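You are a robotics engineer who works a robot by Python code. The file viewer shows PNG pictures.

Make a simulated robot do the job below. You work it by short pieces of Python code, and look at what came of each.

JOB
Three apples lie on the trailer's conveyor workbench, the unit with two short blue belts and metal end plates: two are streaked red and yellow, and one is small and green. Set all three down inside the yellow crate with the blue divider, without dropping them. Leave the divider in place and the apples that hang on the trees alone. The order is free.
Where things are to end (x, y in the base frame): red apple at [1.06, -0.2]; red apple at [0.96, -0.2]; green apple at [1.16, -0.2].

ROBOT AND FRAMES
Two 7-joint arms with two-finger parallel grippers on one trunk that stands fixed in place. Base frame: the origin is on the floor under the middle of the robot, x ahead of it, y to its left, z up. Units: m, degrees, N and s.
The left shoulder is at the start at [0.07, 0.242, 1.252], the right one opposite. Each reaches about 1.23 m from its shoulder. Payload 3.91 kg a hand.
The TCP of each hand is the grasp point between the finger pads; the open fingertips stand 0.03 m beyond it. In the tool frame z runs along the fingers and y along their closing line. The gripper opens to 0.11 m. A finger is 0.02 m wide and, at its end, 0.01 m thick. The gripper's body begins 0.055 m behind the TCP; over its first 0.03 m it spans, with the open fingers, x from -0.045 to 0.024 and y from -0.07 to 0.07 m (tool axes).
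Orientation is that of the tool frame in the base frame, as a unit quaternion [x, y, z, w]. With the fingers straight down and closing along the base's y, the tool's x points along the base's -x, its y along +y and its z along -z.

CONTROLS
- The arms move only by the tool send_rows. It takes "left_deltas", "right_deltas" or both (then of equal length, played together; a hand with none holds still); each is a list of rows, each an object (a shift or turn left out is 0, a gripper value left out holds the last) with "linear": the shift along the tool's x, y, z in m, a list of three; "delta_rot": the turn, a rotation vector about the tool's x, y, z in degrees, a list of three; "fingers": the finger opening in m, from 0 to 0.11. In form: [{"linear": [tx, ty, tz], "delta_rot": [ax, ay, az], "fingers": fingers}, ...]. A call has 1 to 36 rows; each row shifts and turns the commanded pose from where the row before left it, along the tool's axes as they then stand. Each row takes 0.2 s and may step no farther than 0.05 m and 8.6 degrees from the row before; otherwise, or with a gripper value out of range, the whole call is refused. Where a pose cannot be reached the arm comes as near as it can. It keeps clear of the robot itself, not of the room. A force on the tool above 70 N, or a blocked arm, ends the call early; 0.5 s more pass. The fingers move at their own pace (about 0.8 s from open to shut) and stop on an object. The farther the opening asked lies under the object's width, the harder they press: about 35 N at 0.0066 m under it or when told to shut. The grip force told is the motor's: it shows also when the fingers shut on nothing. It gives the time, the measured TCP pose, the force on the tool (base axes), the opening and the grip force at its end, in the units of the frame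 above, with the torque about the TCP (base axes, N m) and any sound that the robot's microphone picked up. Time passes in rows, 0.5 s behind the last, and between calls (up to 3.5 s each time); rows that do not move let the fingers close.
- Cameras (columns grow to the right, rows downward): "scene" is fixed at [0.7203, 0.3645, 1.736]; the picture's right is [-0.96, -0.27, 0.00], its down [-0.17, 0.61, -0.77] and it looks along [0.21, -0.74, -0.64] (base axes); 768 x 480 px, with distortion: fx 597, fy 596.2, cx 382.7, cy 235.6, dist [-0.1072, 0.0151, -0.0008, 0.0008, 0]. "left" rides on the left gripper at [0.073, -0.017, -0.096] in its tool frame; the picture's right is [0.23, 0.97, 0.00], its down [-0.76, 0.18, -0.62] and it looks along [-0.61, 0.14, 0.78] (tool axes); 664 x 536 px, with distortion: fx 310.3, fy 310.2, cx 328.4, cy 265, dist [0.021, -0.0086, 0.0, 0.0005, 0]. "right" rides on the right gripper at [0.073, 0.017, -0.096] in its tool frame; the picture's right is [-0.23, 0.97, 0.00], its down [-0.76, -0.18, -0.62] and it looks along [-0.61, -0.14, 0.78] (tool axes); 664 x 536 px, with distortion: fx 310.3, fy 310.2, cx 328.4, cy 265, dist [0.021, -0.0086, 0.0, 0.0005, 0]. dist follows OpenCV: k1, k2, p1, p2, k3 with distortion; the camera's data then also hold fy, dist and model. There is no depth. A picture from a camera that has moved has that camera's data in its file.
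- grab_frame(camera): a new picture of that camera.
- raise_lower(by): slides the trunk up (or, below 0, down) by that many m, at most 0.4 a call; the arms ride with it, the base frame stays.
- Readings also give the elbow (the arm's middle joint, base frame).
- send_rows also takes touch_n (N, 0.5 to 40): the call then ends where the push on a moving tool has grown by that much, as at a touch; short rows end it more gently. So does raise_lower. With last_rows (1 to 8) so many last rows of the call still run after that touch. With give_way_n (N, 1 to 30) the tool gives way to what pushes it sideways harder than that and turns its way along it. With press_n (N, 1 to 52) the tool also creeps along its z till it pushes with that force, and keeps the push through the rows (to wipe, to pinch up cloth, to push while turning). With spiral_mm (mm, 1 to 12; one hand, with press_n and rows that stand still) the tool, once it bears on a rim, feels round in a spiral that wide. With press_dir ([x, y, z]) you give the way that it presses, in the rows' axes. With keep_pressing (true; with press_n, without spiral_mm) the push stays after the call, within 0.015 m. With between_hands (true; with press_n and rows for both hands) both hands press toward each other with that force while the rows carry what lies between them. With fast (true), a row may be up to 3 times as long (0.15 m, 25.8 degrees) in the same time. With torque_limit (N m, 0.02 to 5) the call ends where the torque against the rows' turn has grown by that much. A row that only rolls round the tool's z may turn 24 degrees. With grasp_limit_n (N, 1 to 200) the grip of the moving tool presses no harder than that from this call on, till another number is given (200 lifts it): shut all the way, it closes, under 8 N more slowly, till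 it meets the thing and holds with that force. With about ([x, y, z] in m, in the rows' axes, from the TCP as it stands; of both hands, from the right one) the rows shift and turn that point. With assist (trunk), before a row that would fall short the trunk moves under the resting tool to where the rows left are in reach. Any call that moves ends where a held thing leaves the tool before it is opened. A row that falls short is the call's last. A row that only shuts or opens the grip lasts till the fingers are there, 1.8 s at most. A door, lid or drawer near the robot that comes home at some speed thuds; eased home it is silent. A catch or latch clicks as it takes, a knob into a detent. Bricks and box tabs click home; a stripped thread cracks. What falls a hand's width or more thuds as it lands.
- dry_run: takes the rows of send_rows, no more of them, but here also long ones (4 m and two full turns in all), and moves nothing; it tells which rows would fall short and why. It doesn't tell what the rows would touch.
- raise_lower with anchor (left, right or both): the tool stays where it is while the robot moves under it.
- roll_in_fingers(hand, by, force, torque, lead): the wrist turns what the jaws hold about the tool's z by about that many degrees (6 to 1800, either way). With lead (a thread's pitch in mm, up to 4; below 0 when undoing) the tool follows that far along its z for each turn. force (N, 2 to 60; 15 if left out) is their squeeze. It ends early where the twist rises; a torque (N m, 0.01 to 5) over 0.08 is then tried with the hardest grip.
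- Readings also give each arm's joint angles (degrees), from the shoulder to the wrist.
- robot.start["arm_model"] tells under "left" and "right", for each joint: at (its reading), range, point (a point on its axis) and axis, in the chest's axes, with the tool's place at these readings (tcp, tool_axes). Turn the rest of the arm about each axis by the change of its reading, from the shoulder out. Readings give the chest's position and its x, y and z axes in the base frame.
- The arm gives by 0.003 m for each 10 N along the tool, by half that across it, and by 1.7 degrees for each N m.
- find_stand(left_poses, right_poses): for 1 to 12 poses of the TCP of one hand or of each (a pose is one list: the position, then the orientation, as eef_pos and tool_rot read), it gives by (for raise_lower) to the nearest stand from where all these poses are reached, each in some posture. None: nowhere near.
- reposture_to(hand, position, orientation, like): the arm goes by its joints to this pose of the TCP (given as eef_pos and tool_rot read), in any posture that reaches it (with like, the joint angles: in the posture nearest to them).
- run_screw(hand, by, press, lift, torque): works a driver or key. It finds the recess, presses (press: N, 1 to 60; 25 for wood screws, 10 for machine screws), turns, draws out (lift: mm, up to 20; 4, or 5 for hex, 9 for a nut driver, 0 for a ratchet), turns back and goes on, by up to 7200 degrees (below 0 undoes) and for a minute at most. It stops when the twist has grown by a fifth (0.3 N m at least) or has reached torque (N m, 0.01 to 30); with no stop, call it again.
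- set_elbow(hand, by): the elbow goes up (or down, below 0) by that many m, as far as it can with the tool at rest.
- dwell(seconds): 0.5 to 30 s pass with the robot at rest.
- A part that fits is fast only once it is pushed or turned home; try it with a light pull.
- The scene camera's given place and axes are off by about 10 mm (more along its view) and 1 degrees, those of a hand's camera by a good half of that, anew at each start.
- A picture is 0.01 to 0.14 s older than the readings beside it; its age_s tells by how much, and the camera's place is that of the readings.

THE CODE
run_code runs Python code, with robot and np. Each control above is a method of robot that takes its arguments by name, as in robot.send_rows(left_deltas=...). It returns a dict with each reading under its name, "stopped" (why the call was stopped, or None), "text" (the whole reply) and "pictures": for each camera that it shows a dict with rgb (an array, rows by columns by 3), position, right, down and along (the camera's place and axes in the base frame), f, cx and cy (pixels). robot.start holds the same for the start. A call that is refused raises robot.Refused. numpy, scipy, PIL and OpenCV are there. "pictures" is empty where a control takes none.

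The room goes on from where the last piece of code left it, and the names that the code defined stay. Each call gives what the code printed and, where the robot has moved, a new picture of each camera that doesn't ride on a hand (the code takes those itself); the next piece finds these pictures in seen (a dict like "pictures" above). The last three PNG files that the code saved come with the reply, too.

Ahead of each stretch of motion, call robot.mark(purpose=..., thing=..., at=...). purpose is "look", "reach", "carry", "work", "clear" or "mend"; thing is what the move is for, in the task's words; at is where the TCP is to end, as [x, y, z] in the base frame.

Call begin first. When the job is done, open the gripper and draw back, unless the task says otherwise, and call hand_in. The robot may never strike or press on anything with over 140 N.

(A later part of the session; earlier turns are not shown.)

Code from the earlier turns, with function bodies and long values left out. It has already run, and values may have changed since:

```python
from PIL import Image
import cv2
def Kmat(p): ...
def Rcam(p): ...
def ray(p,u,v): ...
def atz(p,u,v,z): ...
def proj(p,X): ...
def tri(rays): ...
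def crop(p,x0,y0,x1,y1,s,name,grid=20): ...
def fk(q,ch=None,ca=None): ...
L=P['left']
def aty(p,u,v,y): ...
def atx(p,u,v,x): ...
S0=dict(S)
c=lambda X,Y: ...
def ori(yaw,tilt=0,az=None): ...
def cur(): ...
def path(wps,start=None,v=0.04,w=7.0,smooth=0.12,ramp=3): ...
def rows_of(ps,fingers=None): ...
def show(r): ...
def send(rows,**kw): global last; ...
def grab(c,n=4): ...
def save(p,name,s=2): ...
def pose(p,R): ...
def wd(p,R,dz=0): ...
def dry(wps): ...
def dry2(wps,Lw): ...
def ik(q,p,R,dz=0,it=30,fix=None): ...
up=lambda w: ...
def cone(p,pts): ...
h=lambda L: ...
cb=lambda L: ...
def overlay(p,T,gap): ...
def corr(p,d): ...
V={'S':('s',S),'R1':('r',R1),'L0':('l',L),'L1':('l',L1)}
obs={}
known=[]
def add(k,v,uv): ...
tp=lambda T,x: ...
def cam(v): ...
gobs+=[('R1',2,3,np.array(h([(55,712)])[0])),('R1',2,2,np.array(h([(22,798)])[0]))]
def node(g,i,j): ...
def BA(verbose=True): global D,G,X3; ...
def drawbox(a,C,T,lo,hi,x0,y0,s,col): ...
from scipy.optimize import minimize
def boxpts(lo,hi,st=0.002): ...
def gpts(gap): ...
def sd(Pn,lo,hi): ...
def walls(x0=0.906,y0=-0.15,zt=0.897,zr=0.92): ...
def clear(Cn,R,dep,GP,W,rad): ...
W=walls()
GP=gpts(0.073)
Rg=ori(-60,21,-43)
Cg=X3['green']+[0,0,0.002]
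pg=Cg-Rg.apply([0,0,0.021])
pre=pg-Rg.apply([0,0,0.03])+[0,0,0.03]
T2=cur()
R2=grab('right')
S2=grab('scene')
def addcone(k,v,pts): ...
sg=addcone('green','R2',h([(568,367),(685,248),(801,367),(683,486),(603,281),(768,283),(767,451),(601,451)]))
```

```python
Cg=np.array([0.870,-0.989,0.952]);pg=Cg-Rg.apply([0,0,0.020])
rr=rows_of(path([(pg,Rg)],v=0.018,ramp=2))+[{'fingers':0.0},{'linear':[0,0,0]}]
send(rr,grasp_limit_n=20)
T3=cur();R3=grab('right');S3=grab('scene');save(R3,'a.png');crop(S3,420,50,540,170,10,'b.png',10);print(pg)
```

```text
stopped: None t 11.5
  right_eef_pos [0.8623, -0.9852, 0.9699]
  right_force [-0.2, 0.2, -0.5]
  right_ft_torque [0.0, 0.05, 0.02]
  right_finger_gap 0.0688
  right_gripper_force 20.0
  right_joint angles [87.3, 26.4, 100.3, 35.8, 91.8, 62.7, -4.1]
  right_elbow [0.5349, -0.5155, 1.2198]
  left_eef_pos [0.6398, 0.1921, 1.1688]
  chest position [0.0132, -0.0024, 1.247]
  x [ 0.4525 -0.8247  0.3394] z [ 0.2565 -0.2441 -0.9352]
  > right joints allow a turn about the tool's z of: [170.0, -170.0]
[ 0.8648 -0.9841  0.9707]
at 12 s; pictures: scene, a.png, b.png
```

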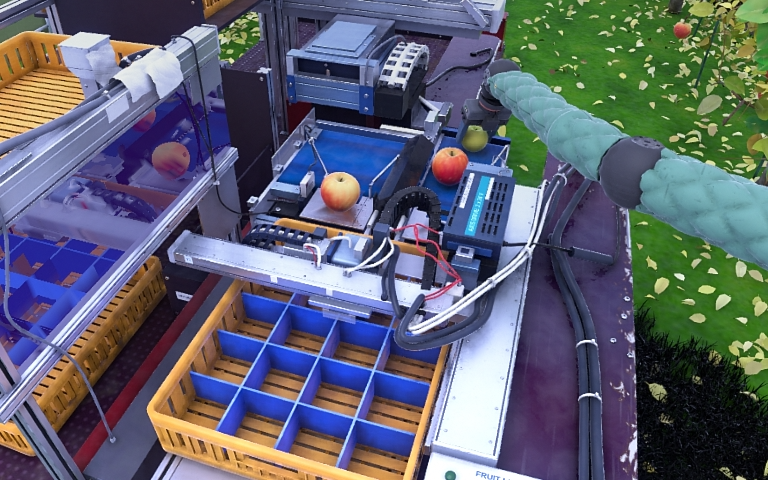

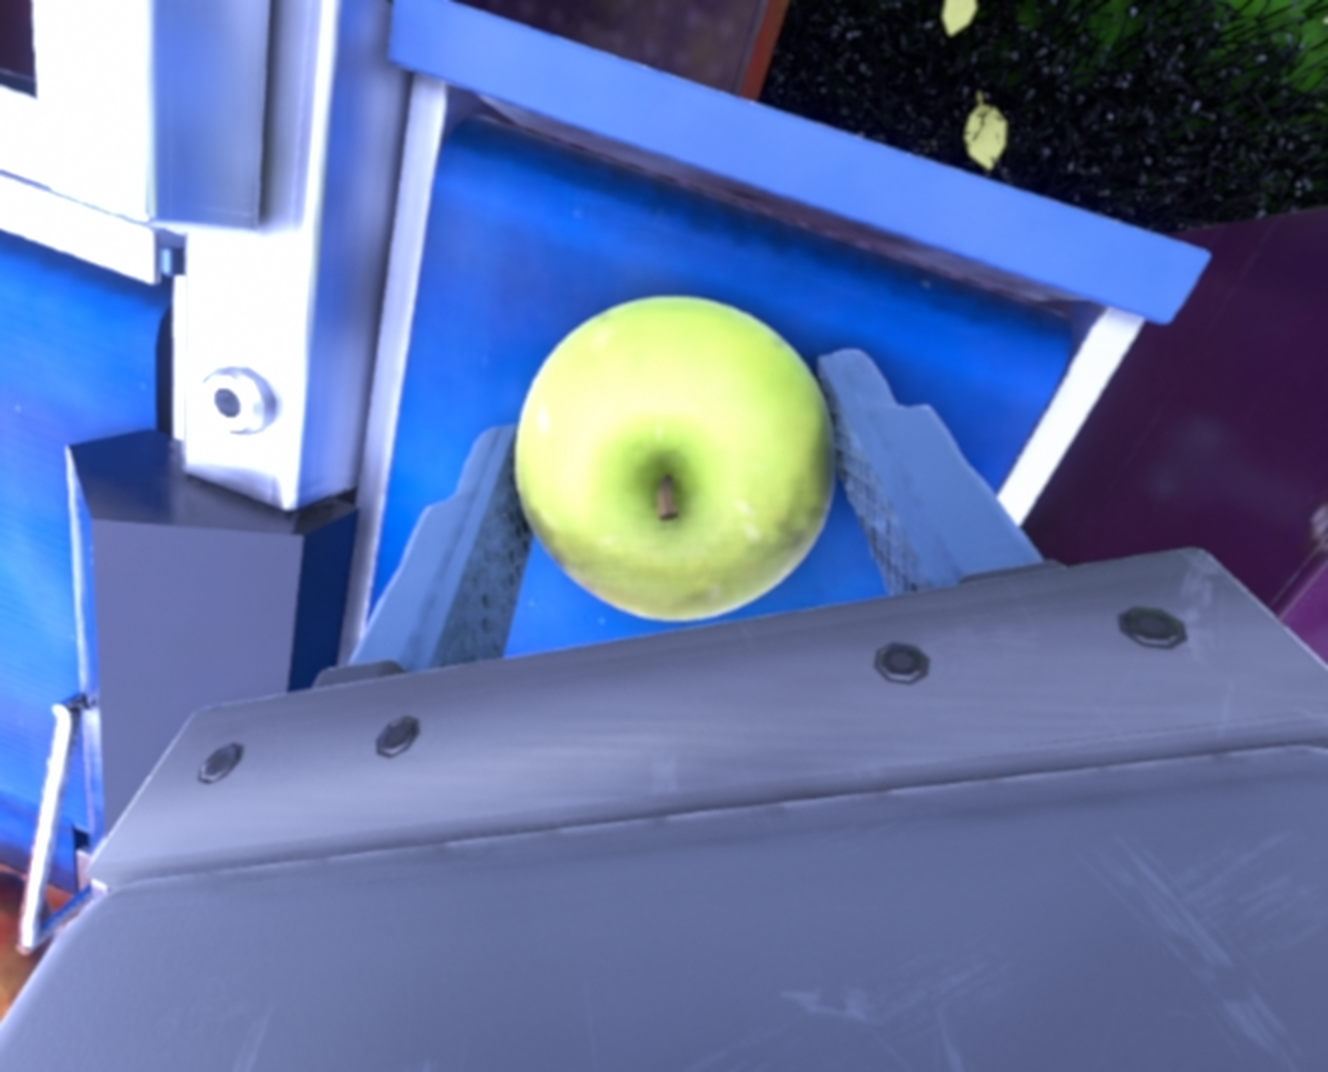

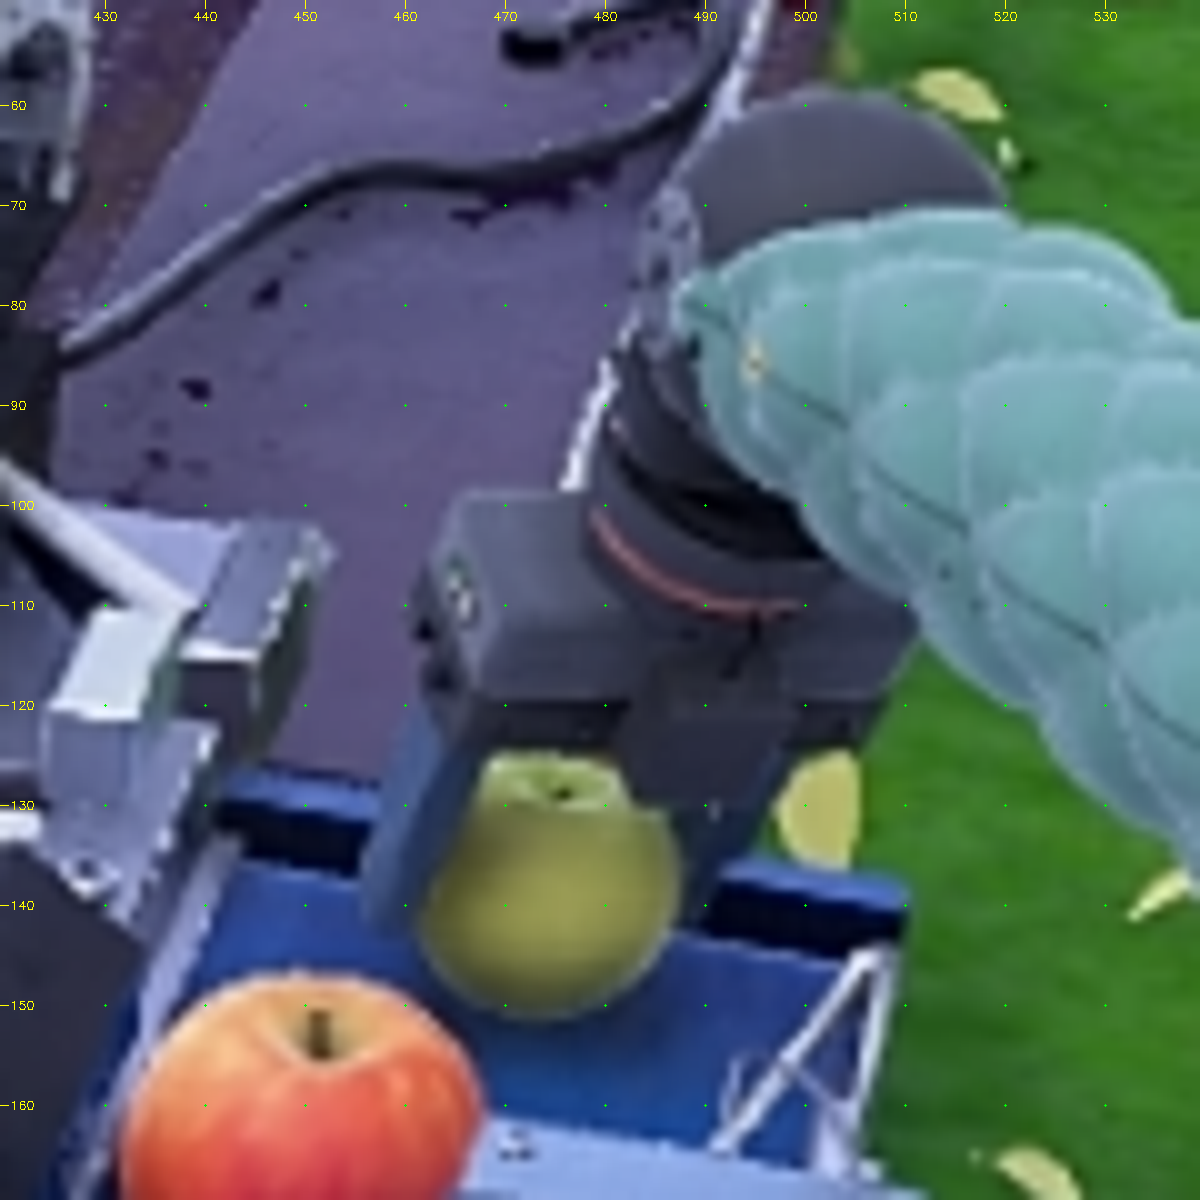

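```python
Rp=ori(-40,17,0)
wps=[([0.862,-0.98,1.09],Rg),([0.93,-0.86,1.17],ori(-56,20,-36)),([1.05,-0.60,1.19],ori(-49,19,-20)),([1.11,-0.36,1.19],ori(-43,18,-7)),([1.13,-0.21,1.14],Rp)]
rr=rows_of(path(wps,v=0.04));t=robot.dry_run(right_deltas=rr)['text'];print(len(rr),t,[round(wd(*w),3) for w in wps])
if 'every row' in t:
    robot.mark(purpose='carry',thing='green apple',at=[1.155,-0.2,0.875])
    send(rr)
    T4=cur();R4=grab('right');S4=grab('scene');save(R4,'a.png');save(S4,'b.png')
```

```text
27 every row is in reach [np.float64(1.014), np.float64(0.999), np.float64(0.989), np.float64(0.995), np.float64(1.007)]
stopped: None t 18.6
  right_eef_pos [1.1286, -0.2039, 1.1395]
  right_force [0.1, 0.5, -1.9]
  right_ft_torque [-0.02, 0.04, -0.01]
  right_finger_gap 0.0687
  right_gripper_force 20.0
  right_joint angles [81.7, -19.2, 51.8, 44.6, 127.3, 90.4, 23.3]
  right_elbow [0.5872, -0.0925, 1.1995]
  left_eef_pos [0.6391, 0.1934, 1.169]
  chest position [0.0145, 0.005, 1.2512]
  x [ 0.7318 -0.6405  0.2328] z [ 0.2989 -0.0053 -0.9543]
  > right joints allow a turn about the tool's z of: [150.0, -200.0]
at 19 s; pictures: scene, a.png, b.png
```

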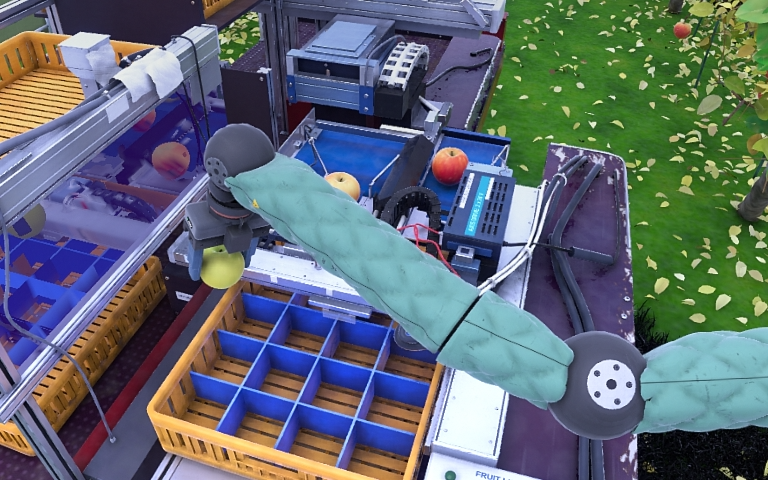

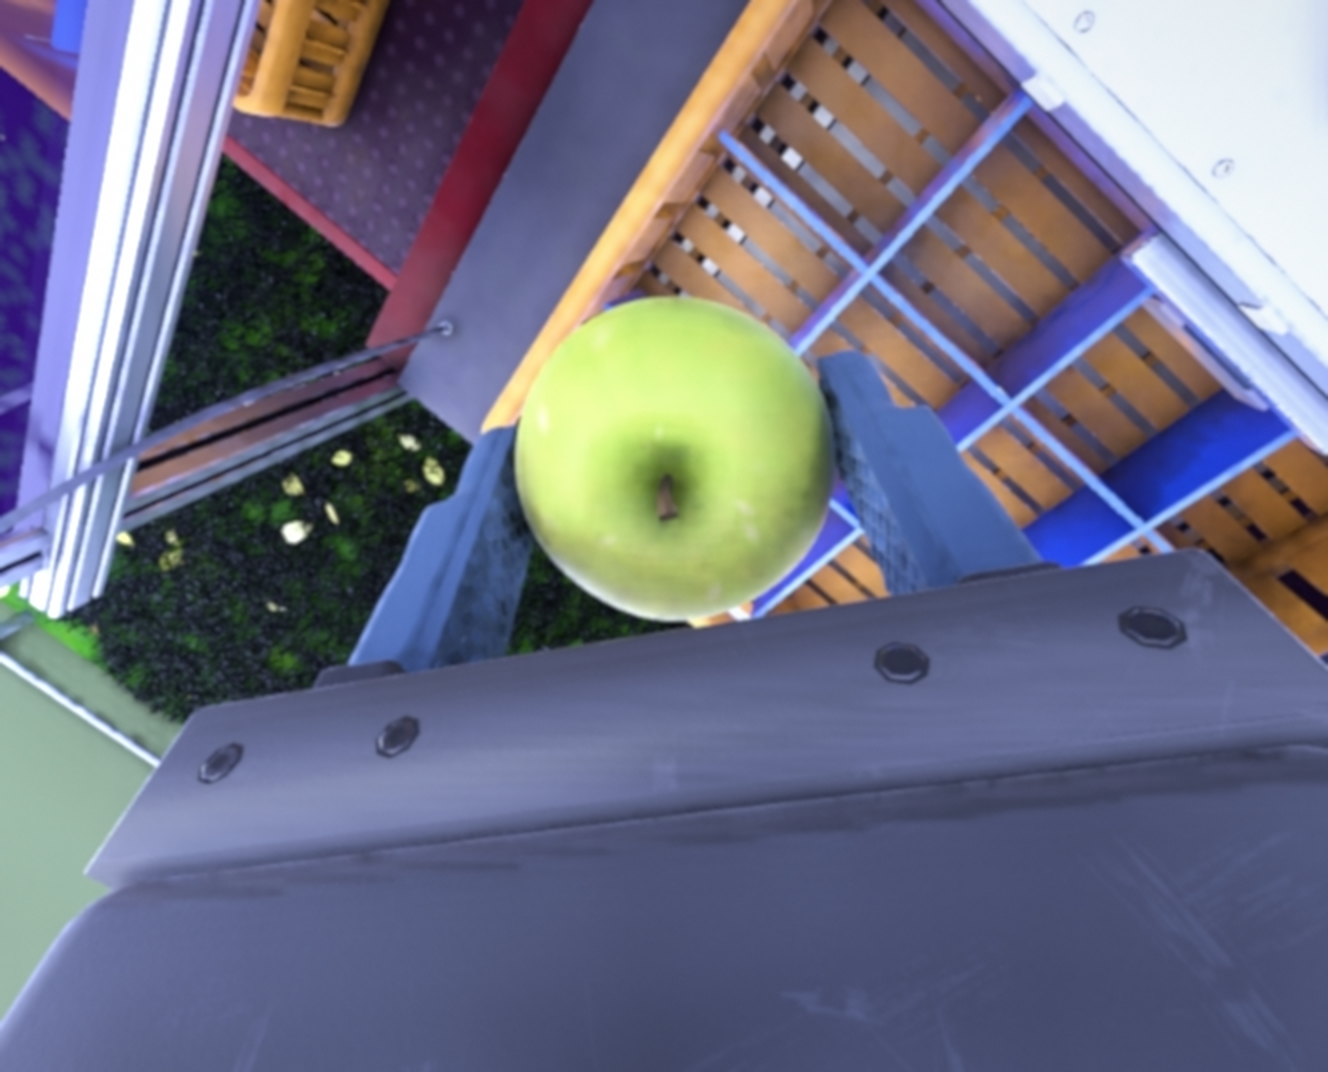

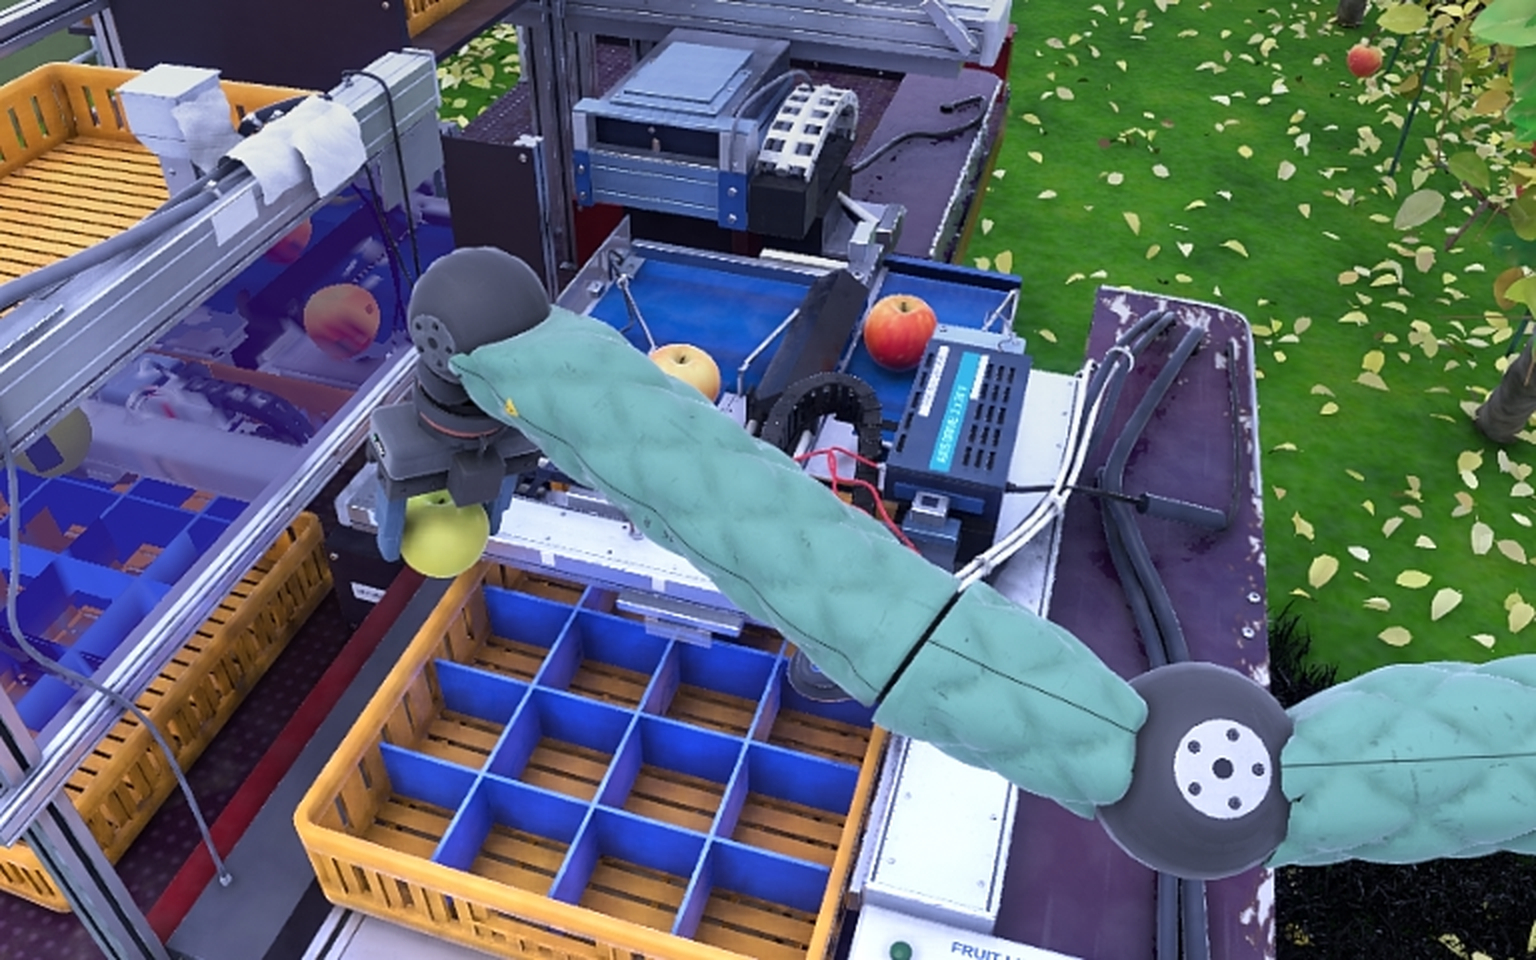

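```python
V['R3']=('r',R3);V['R4']=('r',R4)
add('bolt','R3',h([(228,400)])[0]);add('wire1 tip','R3',h([(64,712)])[0]);add('eb1','R3',h([(1168,323)])[0]);add('eb2','R3',h([(1211,256)])[0]);add('eb3','R3',h([(388,63)])[0])
print([atz(cam('R4'),*h([uv])[0],0.895) for uv in [(868,273),(1009,405),(1145,528),(724,135)]])
gobs+=[('R4',2,1,np.array(h([(868,273)])[0])),('R4',1,1,np.array(h([(1009,405)])[0])),('R4',0,1,np.array(h([(1145,528)])[0]))]
for k,a,b in [('scr1',(1084,21),(257,835)),('scr2',(1222,168),(375,930))]:
    add(k,'R4',h([a])[0]);add(k,'S',cb([b])[0])
add('tape1','R4',h([(1044,92)])[0]);add('tape1','S',c(576,117))
add('tape2','R4',h([(1265,318)])[0]);add('tape2','S',c(797,168))
add('cabend','R4',h([(444,328)])[0]);add('cabend','S',(112,439.5))
for k in ['scr1','scr2','tape1','tape2','cabend']:print(k,tri([ray(cam(v),*uv) for v,uv in obs[k].items()]))
print('panel rail end',tri([ray(cam('R4'),*h([(100,595)])[0]),ray(cam('S'),5,422)]))
crop(R4,330,0,664,310,4,'a.png',20);crop(S0,160,220,470,360,5,'b.png',20);crop(S4,170,180,290,300,10,'c.png',10)
```

```text
[array([ 1.1083, -0.2516,  0.895 ]), array([ 1.0074, -0.251 ,  0.895 ]), array([ 0.9054, -0.2515,  0.895 ]), array([ 1.205 , -0.2527,  0.895 ])]
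scr1 (array([ 1.1159, -0.338 ,  1.021 ]), [0.010247018960483092, 0.010247018960482905])
scr2 (array([ 1.0617, -0.3366,  0.9987]), [0.0002905279065935583, 0.00029052790659373845])
tape1 (array([ 1.1157, -0.3224,  0.9879]), [0.001005857497327211, 0.0010058574973274346])
tape2 (array([ 1.0105, -0.3219,  0.9892]), [0.0007053784764406038, 0.0007053784764405915])
cabend (array([ 1.3122, -0.0283,  0.8074]), [0.00018814340751379925, 0.0001881434075139622])
panel rail end (array([1.3126, 0.1011, 1.0466]), [0.0010327126265446214, 0.0010327126265443143])
at 19 s; pictures: a.png, b.png, c.png
```

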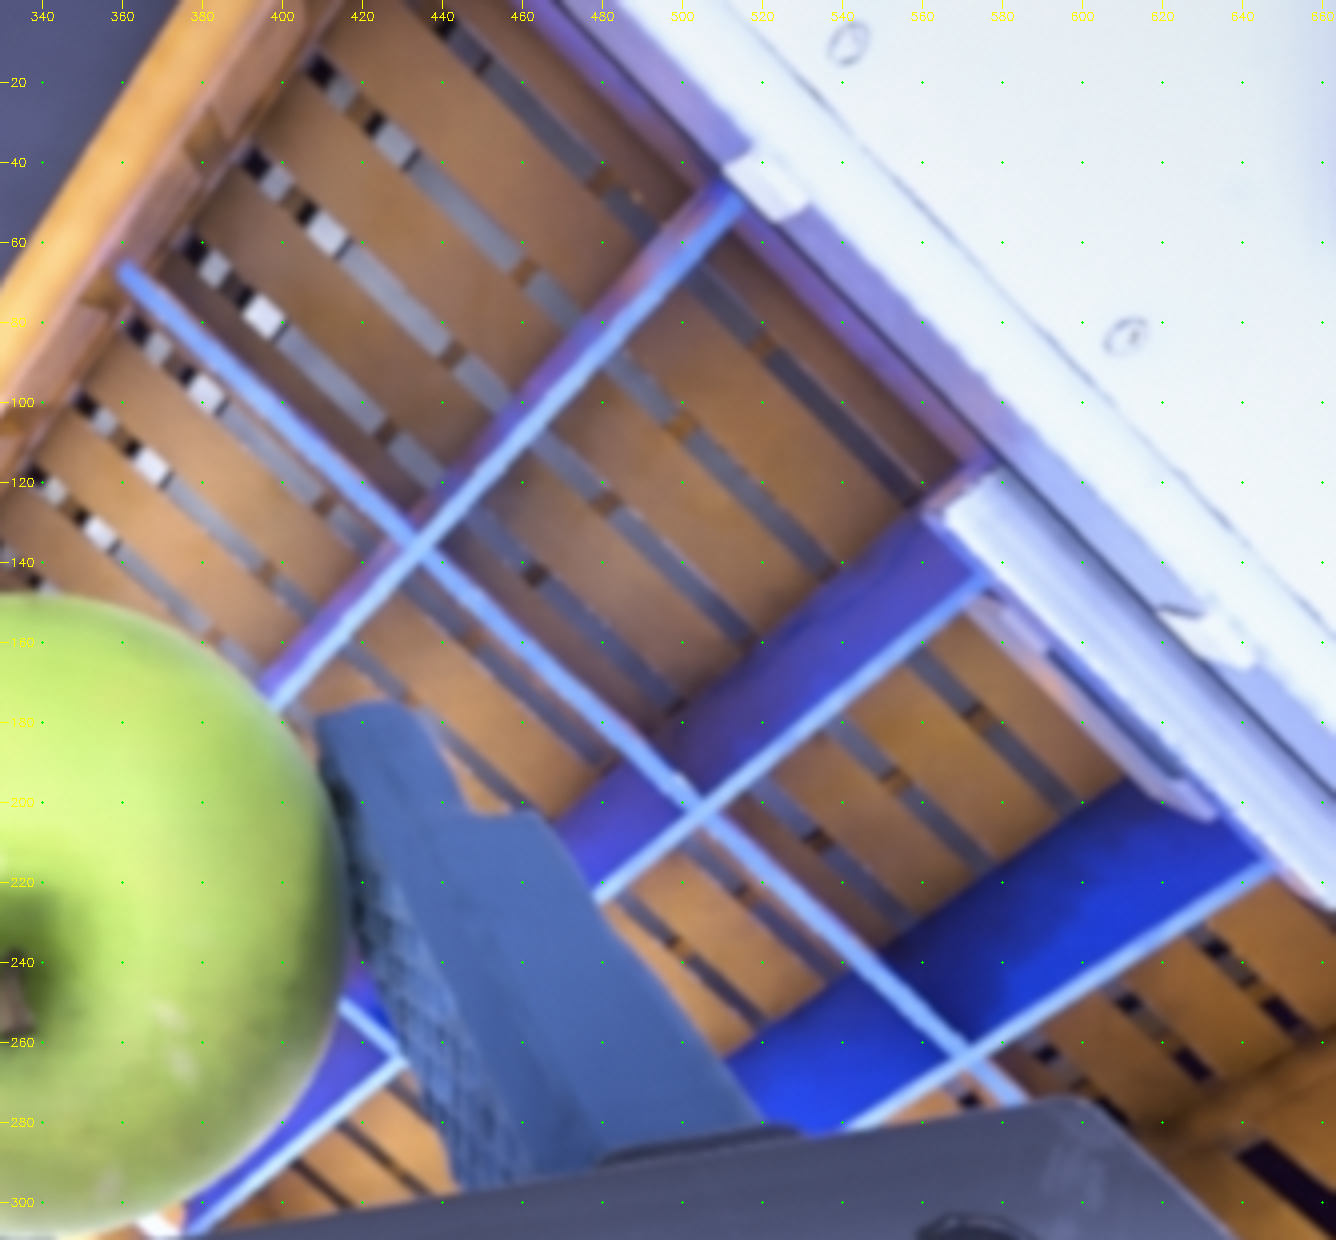

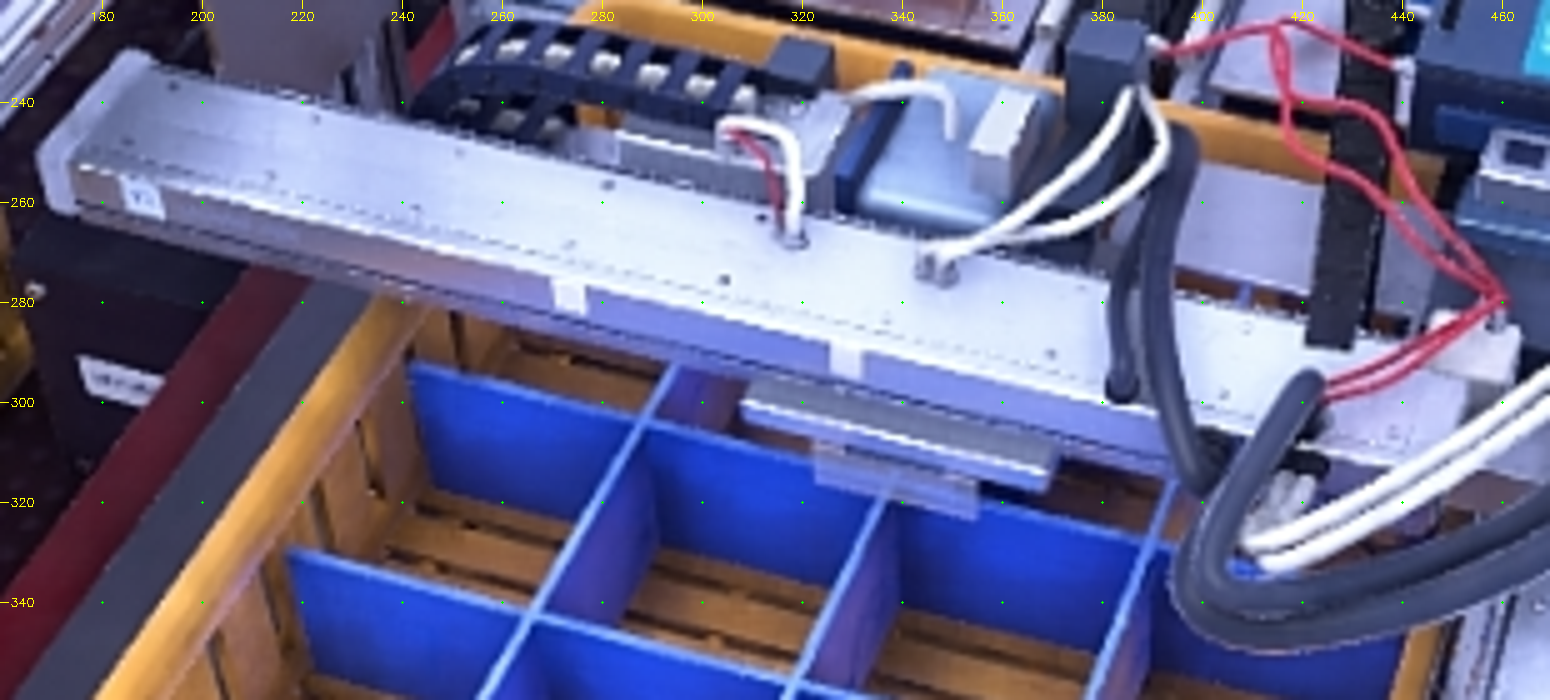

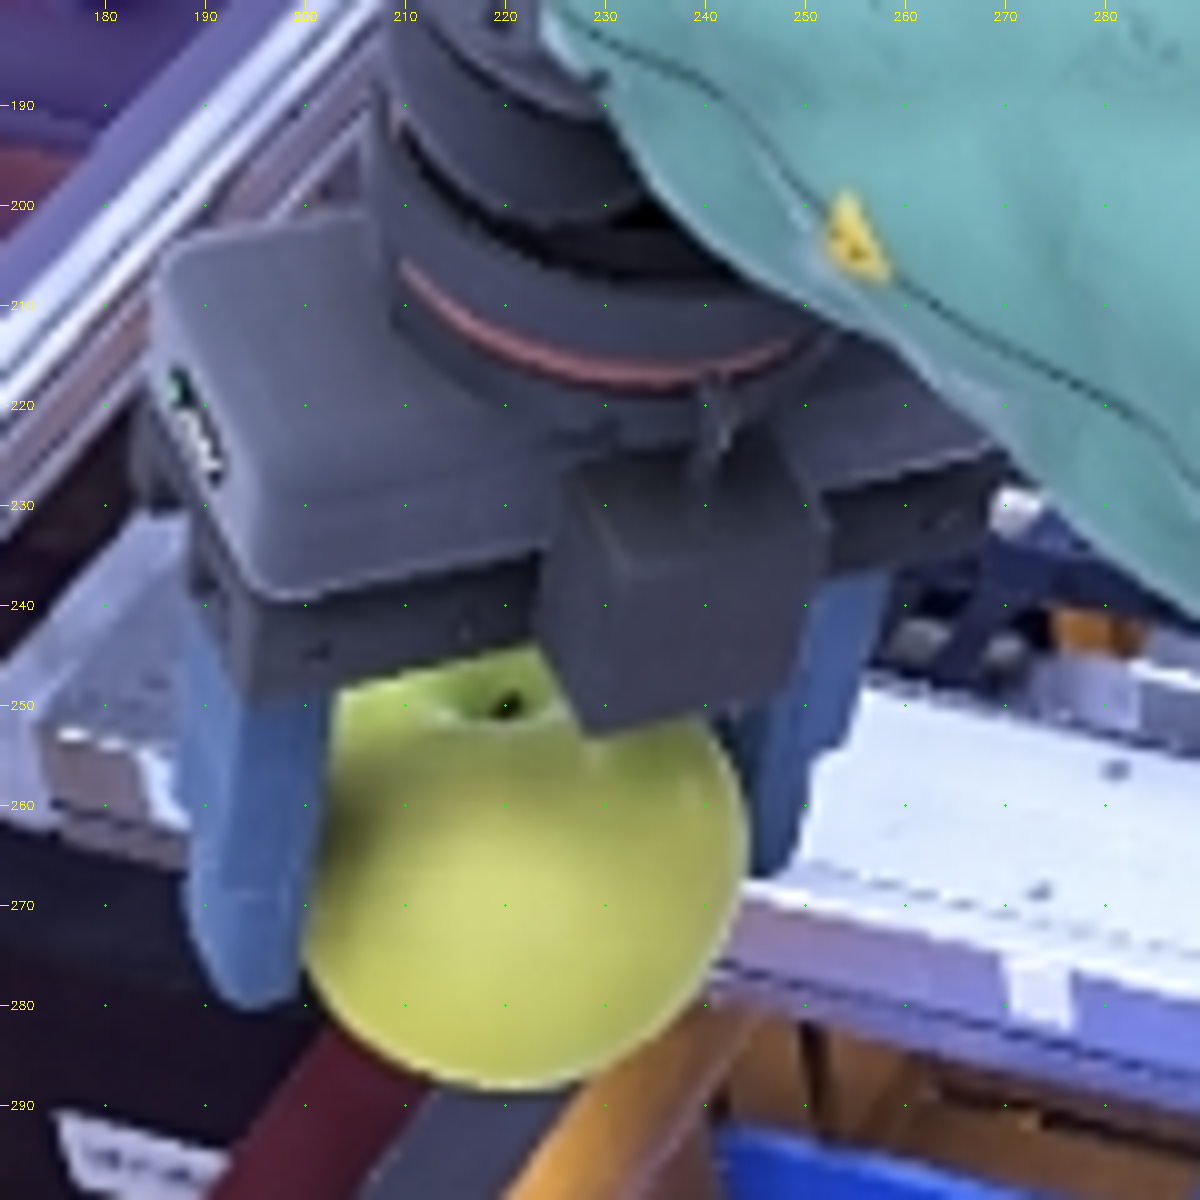

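```python
add('scr1','S',(273.4,268.5))
gobs[-3:]=[('R4',2,1,np.array([433.8,136.2])),('R4',1,1,np.array([504.3,202.2])),('R4',0,1,np.array([571.7,263.6]))]
def inhand(p,T,pts):
    C=corr(p,D['r']);(o,d),s=cone(C,pts);o=T[1].inv().apply(o-T[0]);d=T[1].inv().apply(d);return o,d,s
o,d,s=inhand(R4,T4,h([(515,459),(675,296),(836,457),(675,621),(561,345),(789,343),(789,572),(560,573)]))
gh=o+d*0.0355/s;print('green in hand',gh, 'from grasp',T3[1].inv().apply(X3['green']-T3[0]))
ra,s=cone(S4,[(170+u/10-.5,180+v/10-.5) for u,v in [(750,860),(510,1092),(305,950),(690,1010),(380,1052),(715,740)]])
known.append(('S',tp(T4,gh),proj(S4,ra[0]+ra[1])[0],1.))
BA()
C=cam('S')
print('floor',[aty(C,*c(*uv),node(G,i,j)[1]+.002) for uv,i,j in [((563,472),2,1),((764,531),1,1),((975,591),0,1),((469,651),2,0),((682,718),1,0)]])
print('floor R4',atx(cam('R4'),580,216.5,node(G,0,1)[0]+.002),atx(cam('R4'),530,156,node(G,1,1)[0]+.002))
for z in (.91,.92):print(z,'rim inner',atz(C,190,359,z),atz(cam('R4'),360,47,z))
f=atz(C,425.5,288,0.998);print('chain foot',f,'top',aty(C,415,192,f[1]),aty(C,415,186,f[1]-.025))
print('loop',[atz(C,410,346,z) for z in (0.97,1.0,1.03,1.06)],atz(C,421,296,1.0))
print('box',[aty(C,480,245,y) for y in (-.40,-.43,-.46,-.5)],atz(C,460,290,1.0))
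```

```text
green in hand [-0.0014 -0.0003  0.0223] from grasp [ 0.0005 -0.0032  0.0207]
G [ 0.906  -0.1501  0.8972  0.1011  0.1004  0.0043] sd [0.0016 0.001  0.0016 0.0006 0.0005 0.0033]
{'s': array([-0.0036,  0.001 ,  0.0103,  0.0037, -0.0035,  0.0253]), 'r': array([-0.003 ,  0.0014, -0.0018,  0.002 ,  0.0044, -0.0052]), 'l': array([ 0.0013,  0.001 , -0.0008,  0.0053,  0.0031, -0.0042])} rms 0.6382814837835784
green [ 0.8704 -0.9882  0.9503] {'R1': 1.2, 'S': 0.2, 'R2': 0.6}
red2 [ 0.8969 -0.8233  0.9616] {'R1': 0.1, 'S': 0.1}
red1 [ 1.1091 -0.6479  0.9611] {'R1': 0.8, 'S': 0.7}
wirepost [ 0.7832 -0.9708  0.9575] {'R1': 0.6, 'S': 0.7}
wire1 tip [ 1.028  -0.8417  0.9548] {'R1': 0.4, 'S': 0.2, 'R2': 1.6, 'R3': 1.3}
wire1 knee [ 1.0539 -0.7027  0.9551] {'R1': 0.0, 'S': 0.0}
bolt [ 0.9806 -0.9624  0.9481] {'R1': 0.9, 'S': 0.2, 'R2': 1.7, 'R3': 0.5}
gstem [ 0.8684 -0.9888  0.9778] {'R1': 0.8, 'S': 0.3, 'R2': 0.5}
lamp [ 0.7388 -0.0814  0.9295] {'S': 0.5, 'L0': 2.5}
rc1 [ 0.7754 -0.1208  0.9403] {'S': 0.1, 'L0': 0.2}
rc2 [ 0.6781 -0.1223  0.9423] {'S': 0.5, 'L0': 1.4}
pscrew [0.7699 0.0417 0.9254] {'L0': 0.9, 'L1': 0.6}
ON [0.7113 0.0026 0.9253] {'L0': 0.5, 'L1': 0.3}
READY [ 0.7404 -0.0611  0.9258] {'L0': 0.6, 'L1': 0.4}
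rimc [ 0.8072 -0.0583  0.9201] {'L0': 1.5, 'L1': 0.8}
eb1 [ 0.7786 -1.048   0.9272] {'R1': 0.5, 'R2': 2.3, 'S': 0.3, 'R3': 1.5}
eb2 [ 0.7781 -1.0621  0.9263] {'R1': 0.7, 'R2': 3.5, 'R3': 1.6}
eb3 [ 0.9624 -1.0474  0.9265] {'R1': 0.5, 'R2': 3.4, 'R3': 0.7}
pl1 [ 1.1399 -0.6774  0.9211] {'R1': 0.4, 'R2': 0.4}
blk [ 1.0274 -0.933   0.9508] {'R1': 3.5, 'R2': 1.1}
scr1 [ 1.1216 -0.3363  0.9985] {'R4': 0.1, 'S': 0.1}
scr2 [ 1.0618 -0.3361  0.9988] {'R4': 0.2, 'S': 0.3}
tape1 [ 1.1152 -0.3219  0.9886] {'R4': 0.3, 'S': 0.3}
tape2 [ 1.0104 -0.3218  0.9894] {'R4': 0.2, 'S': 0.2}
cabend [ 1.3088 -0.0273  0.8123] {'R4': 0.1, 'S': 0.0}
[('R1', [0.7, -0.1]), ('R1', [-0.9, -0.1]), ('R1', [-0.5, 0.0]), ('R1', [-0.2, 0.2]), ('S', [1.7, -0.6]), ('S', [0.1, -0.3]), ('S', [0.6, -0.2]), ('S', [-0.5, -0.0]), ('S', [-0.5, 0.2])]
[('S', 2, 0, [0.1, -0.0]), ('S', 1, 0, [-0.3, -0.0]), ('S', 0, 0, [-0.5, -0.1]), ('S', 2, 1, [0.2, 0.1]), ('S', 1, 1, [0.1, 0.1]), ('S', 0, 1, [0.1, -0.1]), ('S', 2, 2, [0.0, 0.3]), ('S', 0, 2, [0.4, -0.1]), ('R1', 2, 3, [-1.1, -0.1]), ('R1', 2, 2, [0.2, -0.3]), ('R4', 2, 1, [-0.8, 0.1]), ('R4', 1, 1, [0.2, -0.0]), ('R4', 0, 1, [0.0, -0.0])]
floor [array([ 1.106 , -0.2476,  0.8288]), array([ 1.006 , -0.248 ,  0.8249]), array([ 0.9048, -0.2484,  0.8215]), array([ 1.106 , -0.1472,  0.8247]), array([ 1.0055, -0.1476,  0.8206])]
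floor R4 [ 0.9085 -0.29    0.8317] [ 1.0095 -0.2974  0.8452]
0.91 rim inner [ 1.2111 -0.1653  0.91  ] [ 1.2131 -0.2619  0.91  ]
0.92 rim inner [ 1.2052 -0.1589  0.92  ] [ 1.211  -0.2619  0.92  ]
chain foot [ 0.8507 -0.3732  0.998 ] top [ 0.8811 -0.3732  1.1958] [ 0.887  -0.3982  1.1891]
loop [array([ 0.848 , -0.2625,  0.97  ]), array([ 0.8432, -0.238 ,  1.    ]), array([ 0.8383, -0.2134,  1.03  ]), array([ 0.8335, -0.1888,  1.06  ])] [ 0.8531 -0.3499  1.    ]
box [array([ 0.772 , -0.4   ,  1.0957]), array([ 0.7739, -0.43  ,  1.0706]), array([ 0.7757, -0.46  ,  1.0456]), array([ 0.7781, -0.5   ,  1.0122])] [ 0.7922 -0.3847  1.    ]
at 19 s; pictures: none, as the robot has not moved
```

```python
CL=cam('L0');x0,y0,s=0,190,8
a=np.array(Image.fromarray(L['rgb'][y0:330,0:170]).resize((170*s,140*s),Image.BICUBIC))
loop=[(397,336),(403,345),(415,347),(435,343),(460,334),(480,320)]
for z,col in [(0.97,(255,0,0)),(1.0,(0,255,0)),(1.03,(255,255,0)),(1.06,(0,255,255))]:
    X=[atz(C,*uv,z) for uv in loop];uv=(proj(CL,X)-[x0,y0]+.5)*s
    print(z,proj(CL,X).round(0).tolist(),proj(cam('R4'),X[:2]).round(0).tolist())
    cv2.polylines(a,[uv.astype(np.int32)],False,col,2)
Image.fromarray(a).save('a.png')
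crop(S0,370,230,540,370,8,'b.png',10)
```

```text
0.97 [[99.0, 323.0], [109.0, 318.0], [105.0, 308.0], [85.0, 291.0], [48.0, 266.0], [-0.0, 241.0]] [[667.0, 307.0], [657.0, 328.0]]
1.0 [[106.0, 341.0], [116.0, 336.0], [112.0, 326.0], [92.0, 309.0], [55.0, 285.0], [6.0, 262.0]] [[662.0, 351.0], [652.0, 370.0]]
1.03 [[113.0, 360.0], [124.0, 355.0], [119.0, 346.0], [99.0, 330.0], [63.0, 307.0], [14.0, 284.0]] [[656.0, 399.0], [646.0, 417.0]]
1.06 [[121.0, 382.0], [132.0, 377.0], [128.0, 369.0], [108.0, 353.0], [72.0, 331.0], [22.0, 310.0]] [[649.0, 453.0], [640.0, 469.0]]
at 19 s; pictures: a.png, b.png
```

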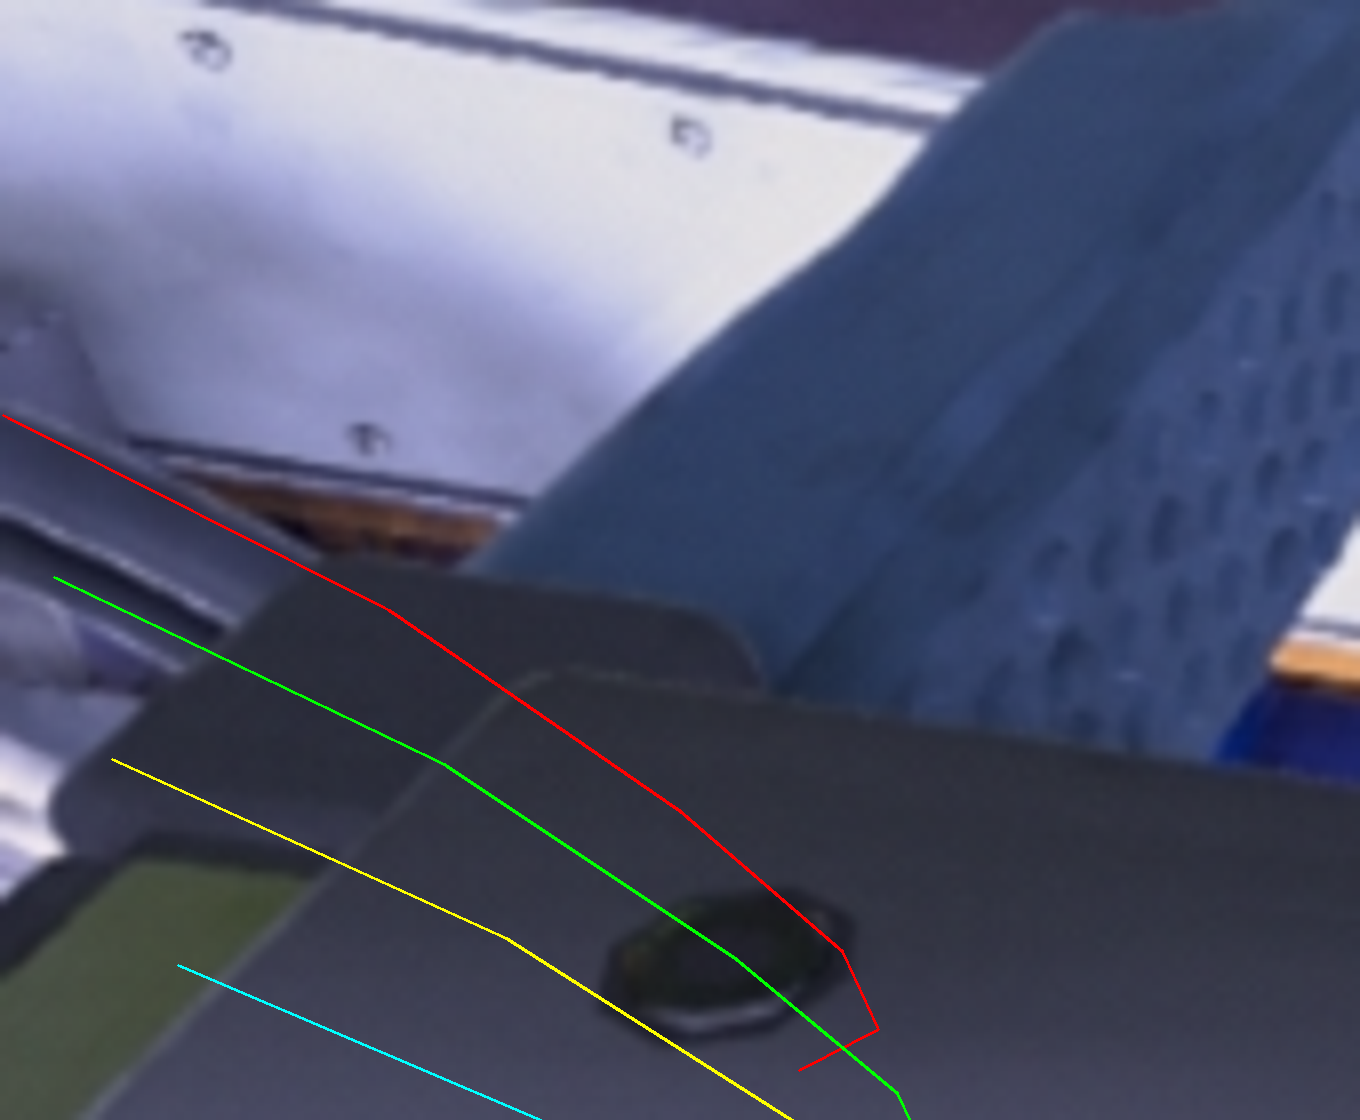

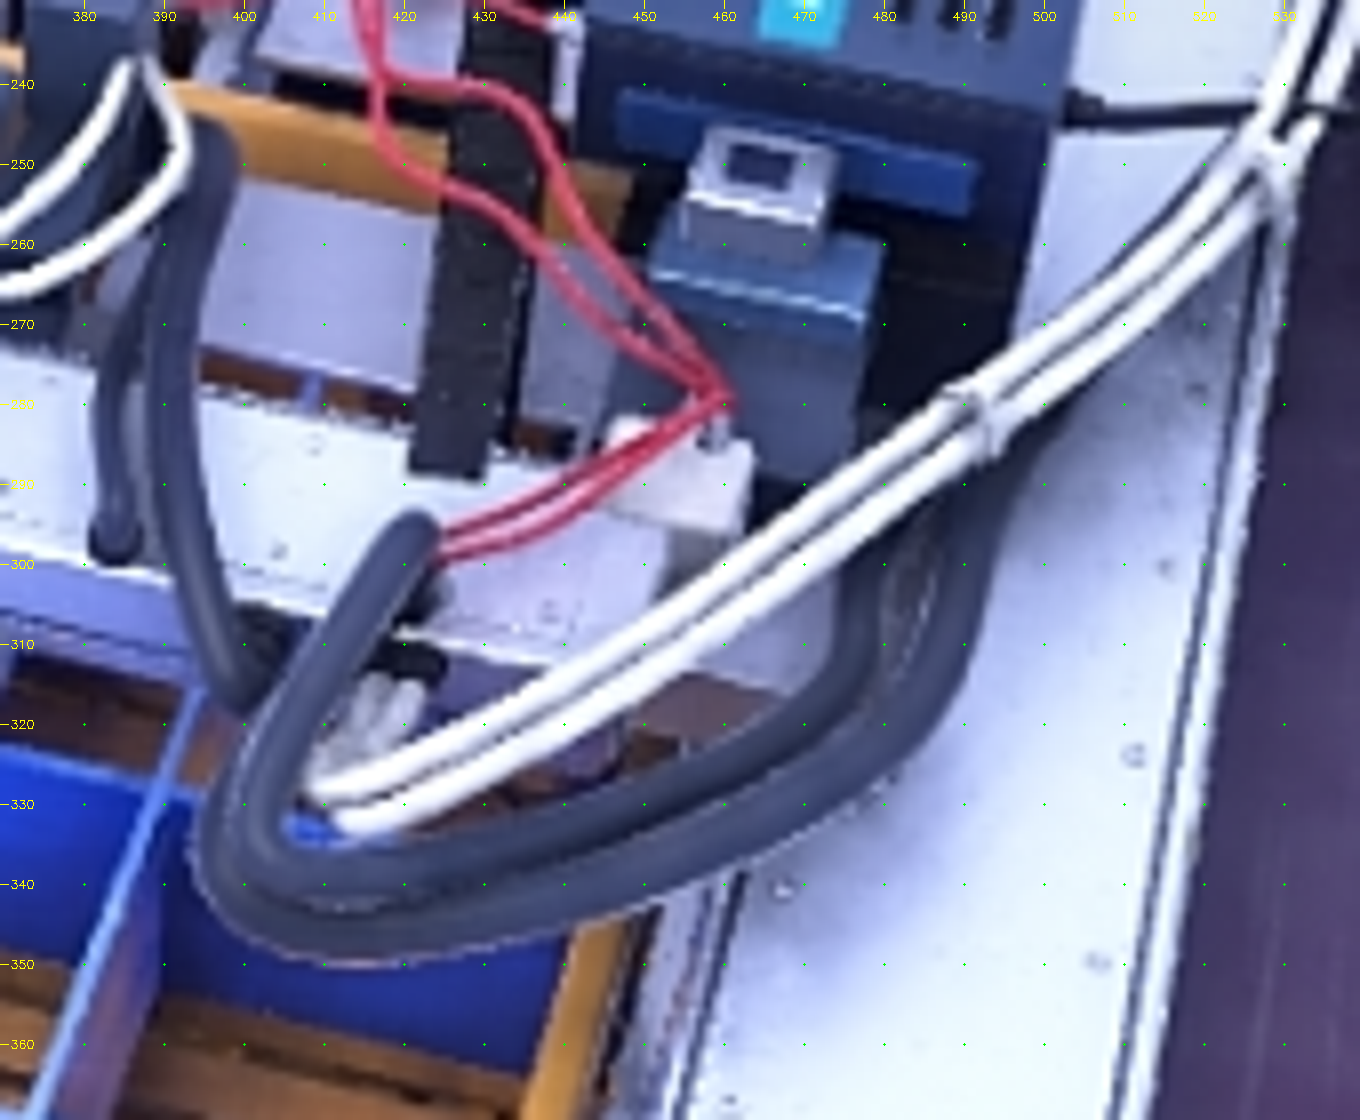

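```python
def cellclear(p,R,gap,box,zt=0.898,ztx=None):
    F=p+R.apply(gpts(gap)[0]);a=F[F[:,2]<zt];b=F[F[:,2]<(ztx or zt)]
    return np.array([a[:,0].min()-box[0],box[1]-b[:,0].max(),a[:,1].min()-box[2],box[3]-a[:,1].max()])
boxg=(1.1097,1.209,-0.248,-0.1515)
for dz in (0,-0.05,-0.1,-0.15):
    best=None
    for yaw in range(-46,-30,2):
        for x in np.arange(1.156,1.169,0.001):
            for t in np.arange(11,24,.5):
                R=ori(yaw,t,0);p=np.array([x,-0.2,0.858])-R.apply(gh)
                if wd(p,R,dz)<1.041:break
            cl=cellclear(p,R,0.073,boxg,ztx=.92);m=min(cl[0],cl[1],cl[2:].mean())
            if best is None or m>best[0]:best=(round(m,4),yaw,t,round(x,3),p,cl)
    print(dz,best)
```

```text
0 (np.float64(0.0025), -38, np.float64(22.0), np.float64(1.169), array([ 1.1615, -0.2011,  0.879 ]), array([0.0028, 0.003 , 0.0011, 0.0038]))
-0.05 (np.float64(0.0028), -40, np.float64(18.5), np.float64(1.167), array([ 1.1607, -0.2011,  0.8794]), array([0.0028, 0.0037, 0.0019, 0.0047]))
-0.1 (np.float64(0.0033), -40, np.float64(17.0), np.float64(1.166), array([ 1.1603, -0.2011,  0.8796]), array([0.0034, 0.0046, 0.0019, 0.0047]))
-0.15 (np.float64(0.0033), -40, np.float64(15.5), np.float64(1.165), array([ 1.1599, -0.2011,  0.8797]), array([0.004 , 0.0055, 0.0019, 0.0047]))
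at 19 s; pictures: none, as the robot has not moved
```

```python
Rp=ori(-38.5,22,0);pm=np.array([1.160,-0.1997,0.957]);pf=np.array([1.161,-0.1997,0.874])
print(dry([(pm,Rp),(pf,Rp)]),wd(pf,Rp))
send(rows_of(path([(pm,Rp)],v=0.028)))
T5=cur();R5=grab('right');S5=grab('scene');save(R5,'a.png');crop(S5,180,260,320,400,9,'b.png',10)
```

```text
every row is in reach 1.0403771309309071
stopped: None t 20.8
  right_eef_pos [1.1589, -0.2022, 0.9551]
  right_force [0.1, 0.3, -2.6]
  right_ft_torque [0.05, 0.0, 0.0]
  right_finger_gap 0.0687
  right_gripper_force 19.9
  right_joint angles [73.4, -16.2, 52.7, 36.5, 131.0, 73.2, 24.4]
  right_elbow [0.5817, -0.1207, 1.1243]
  left_eef_pos [0.6391, 0.1935, 1.1691]
  chest position [0.0145, 0.0048, 1.2508]
  x [ 0.7288 -0.6196  0.2914] z [ 0.3725  0.0017 -0.928 ]
  > right joints allow a turn about the tool's z of: [140.0, -200.0]
at 21 s; pictures: scene, a.png, b.png
```

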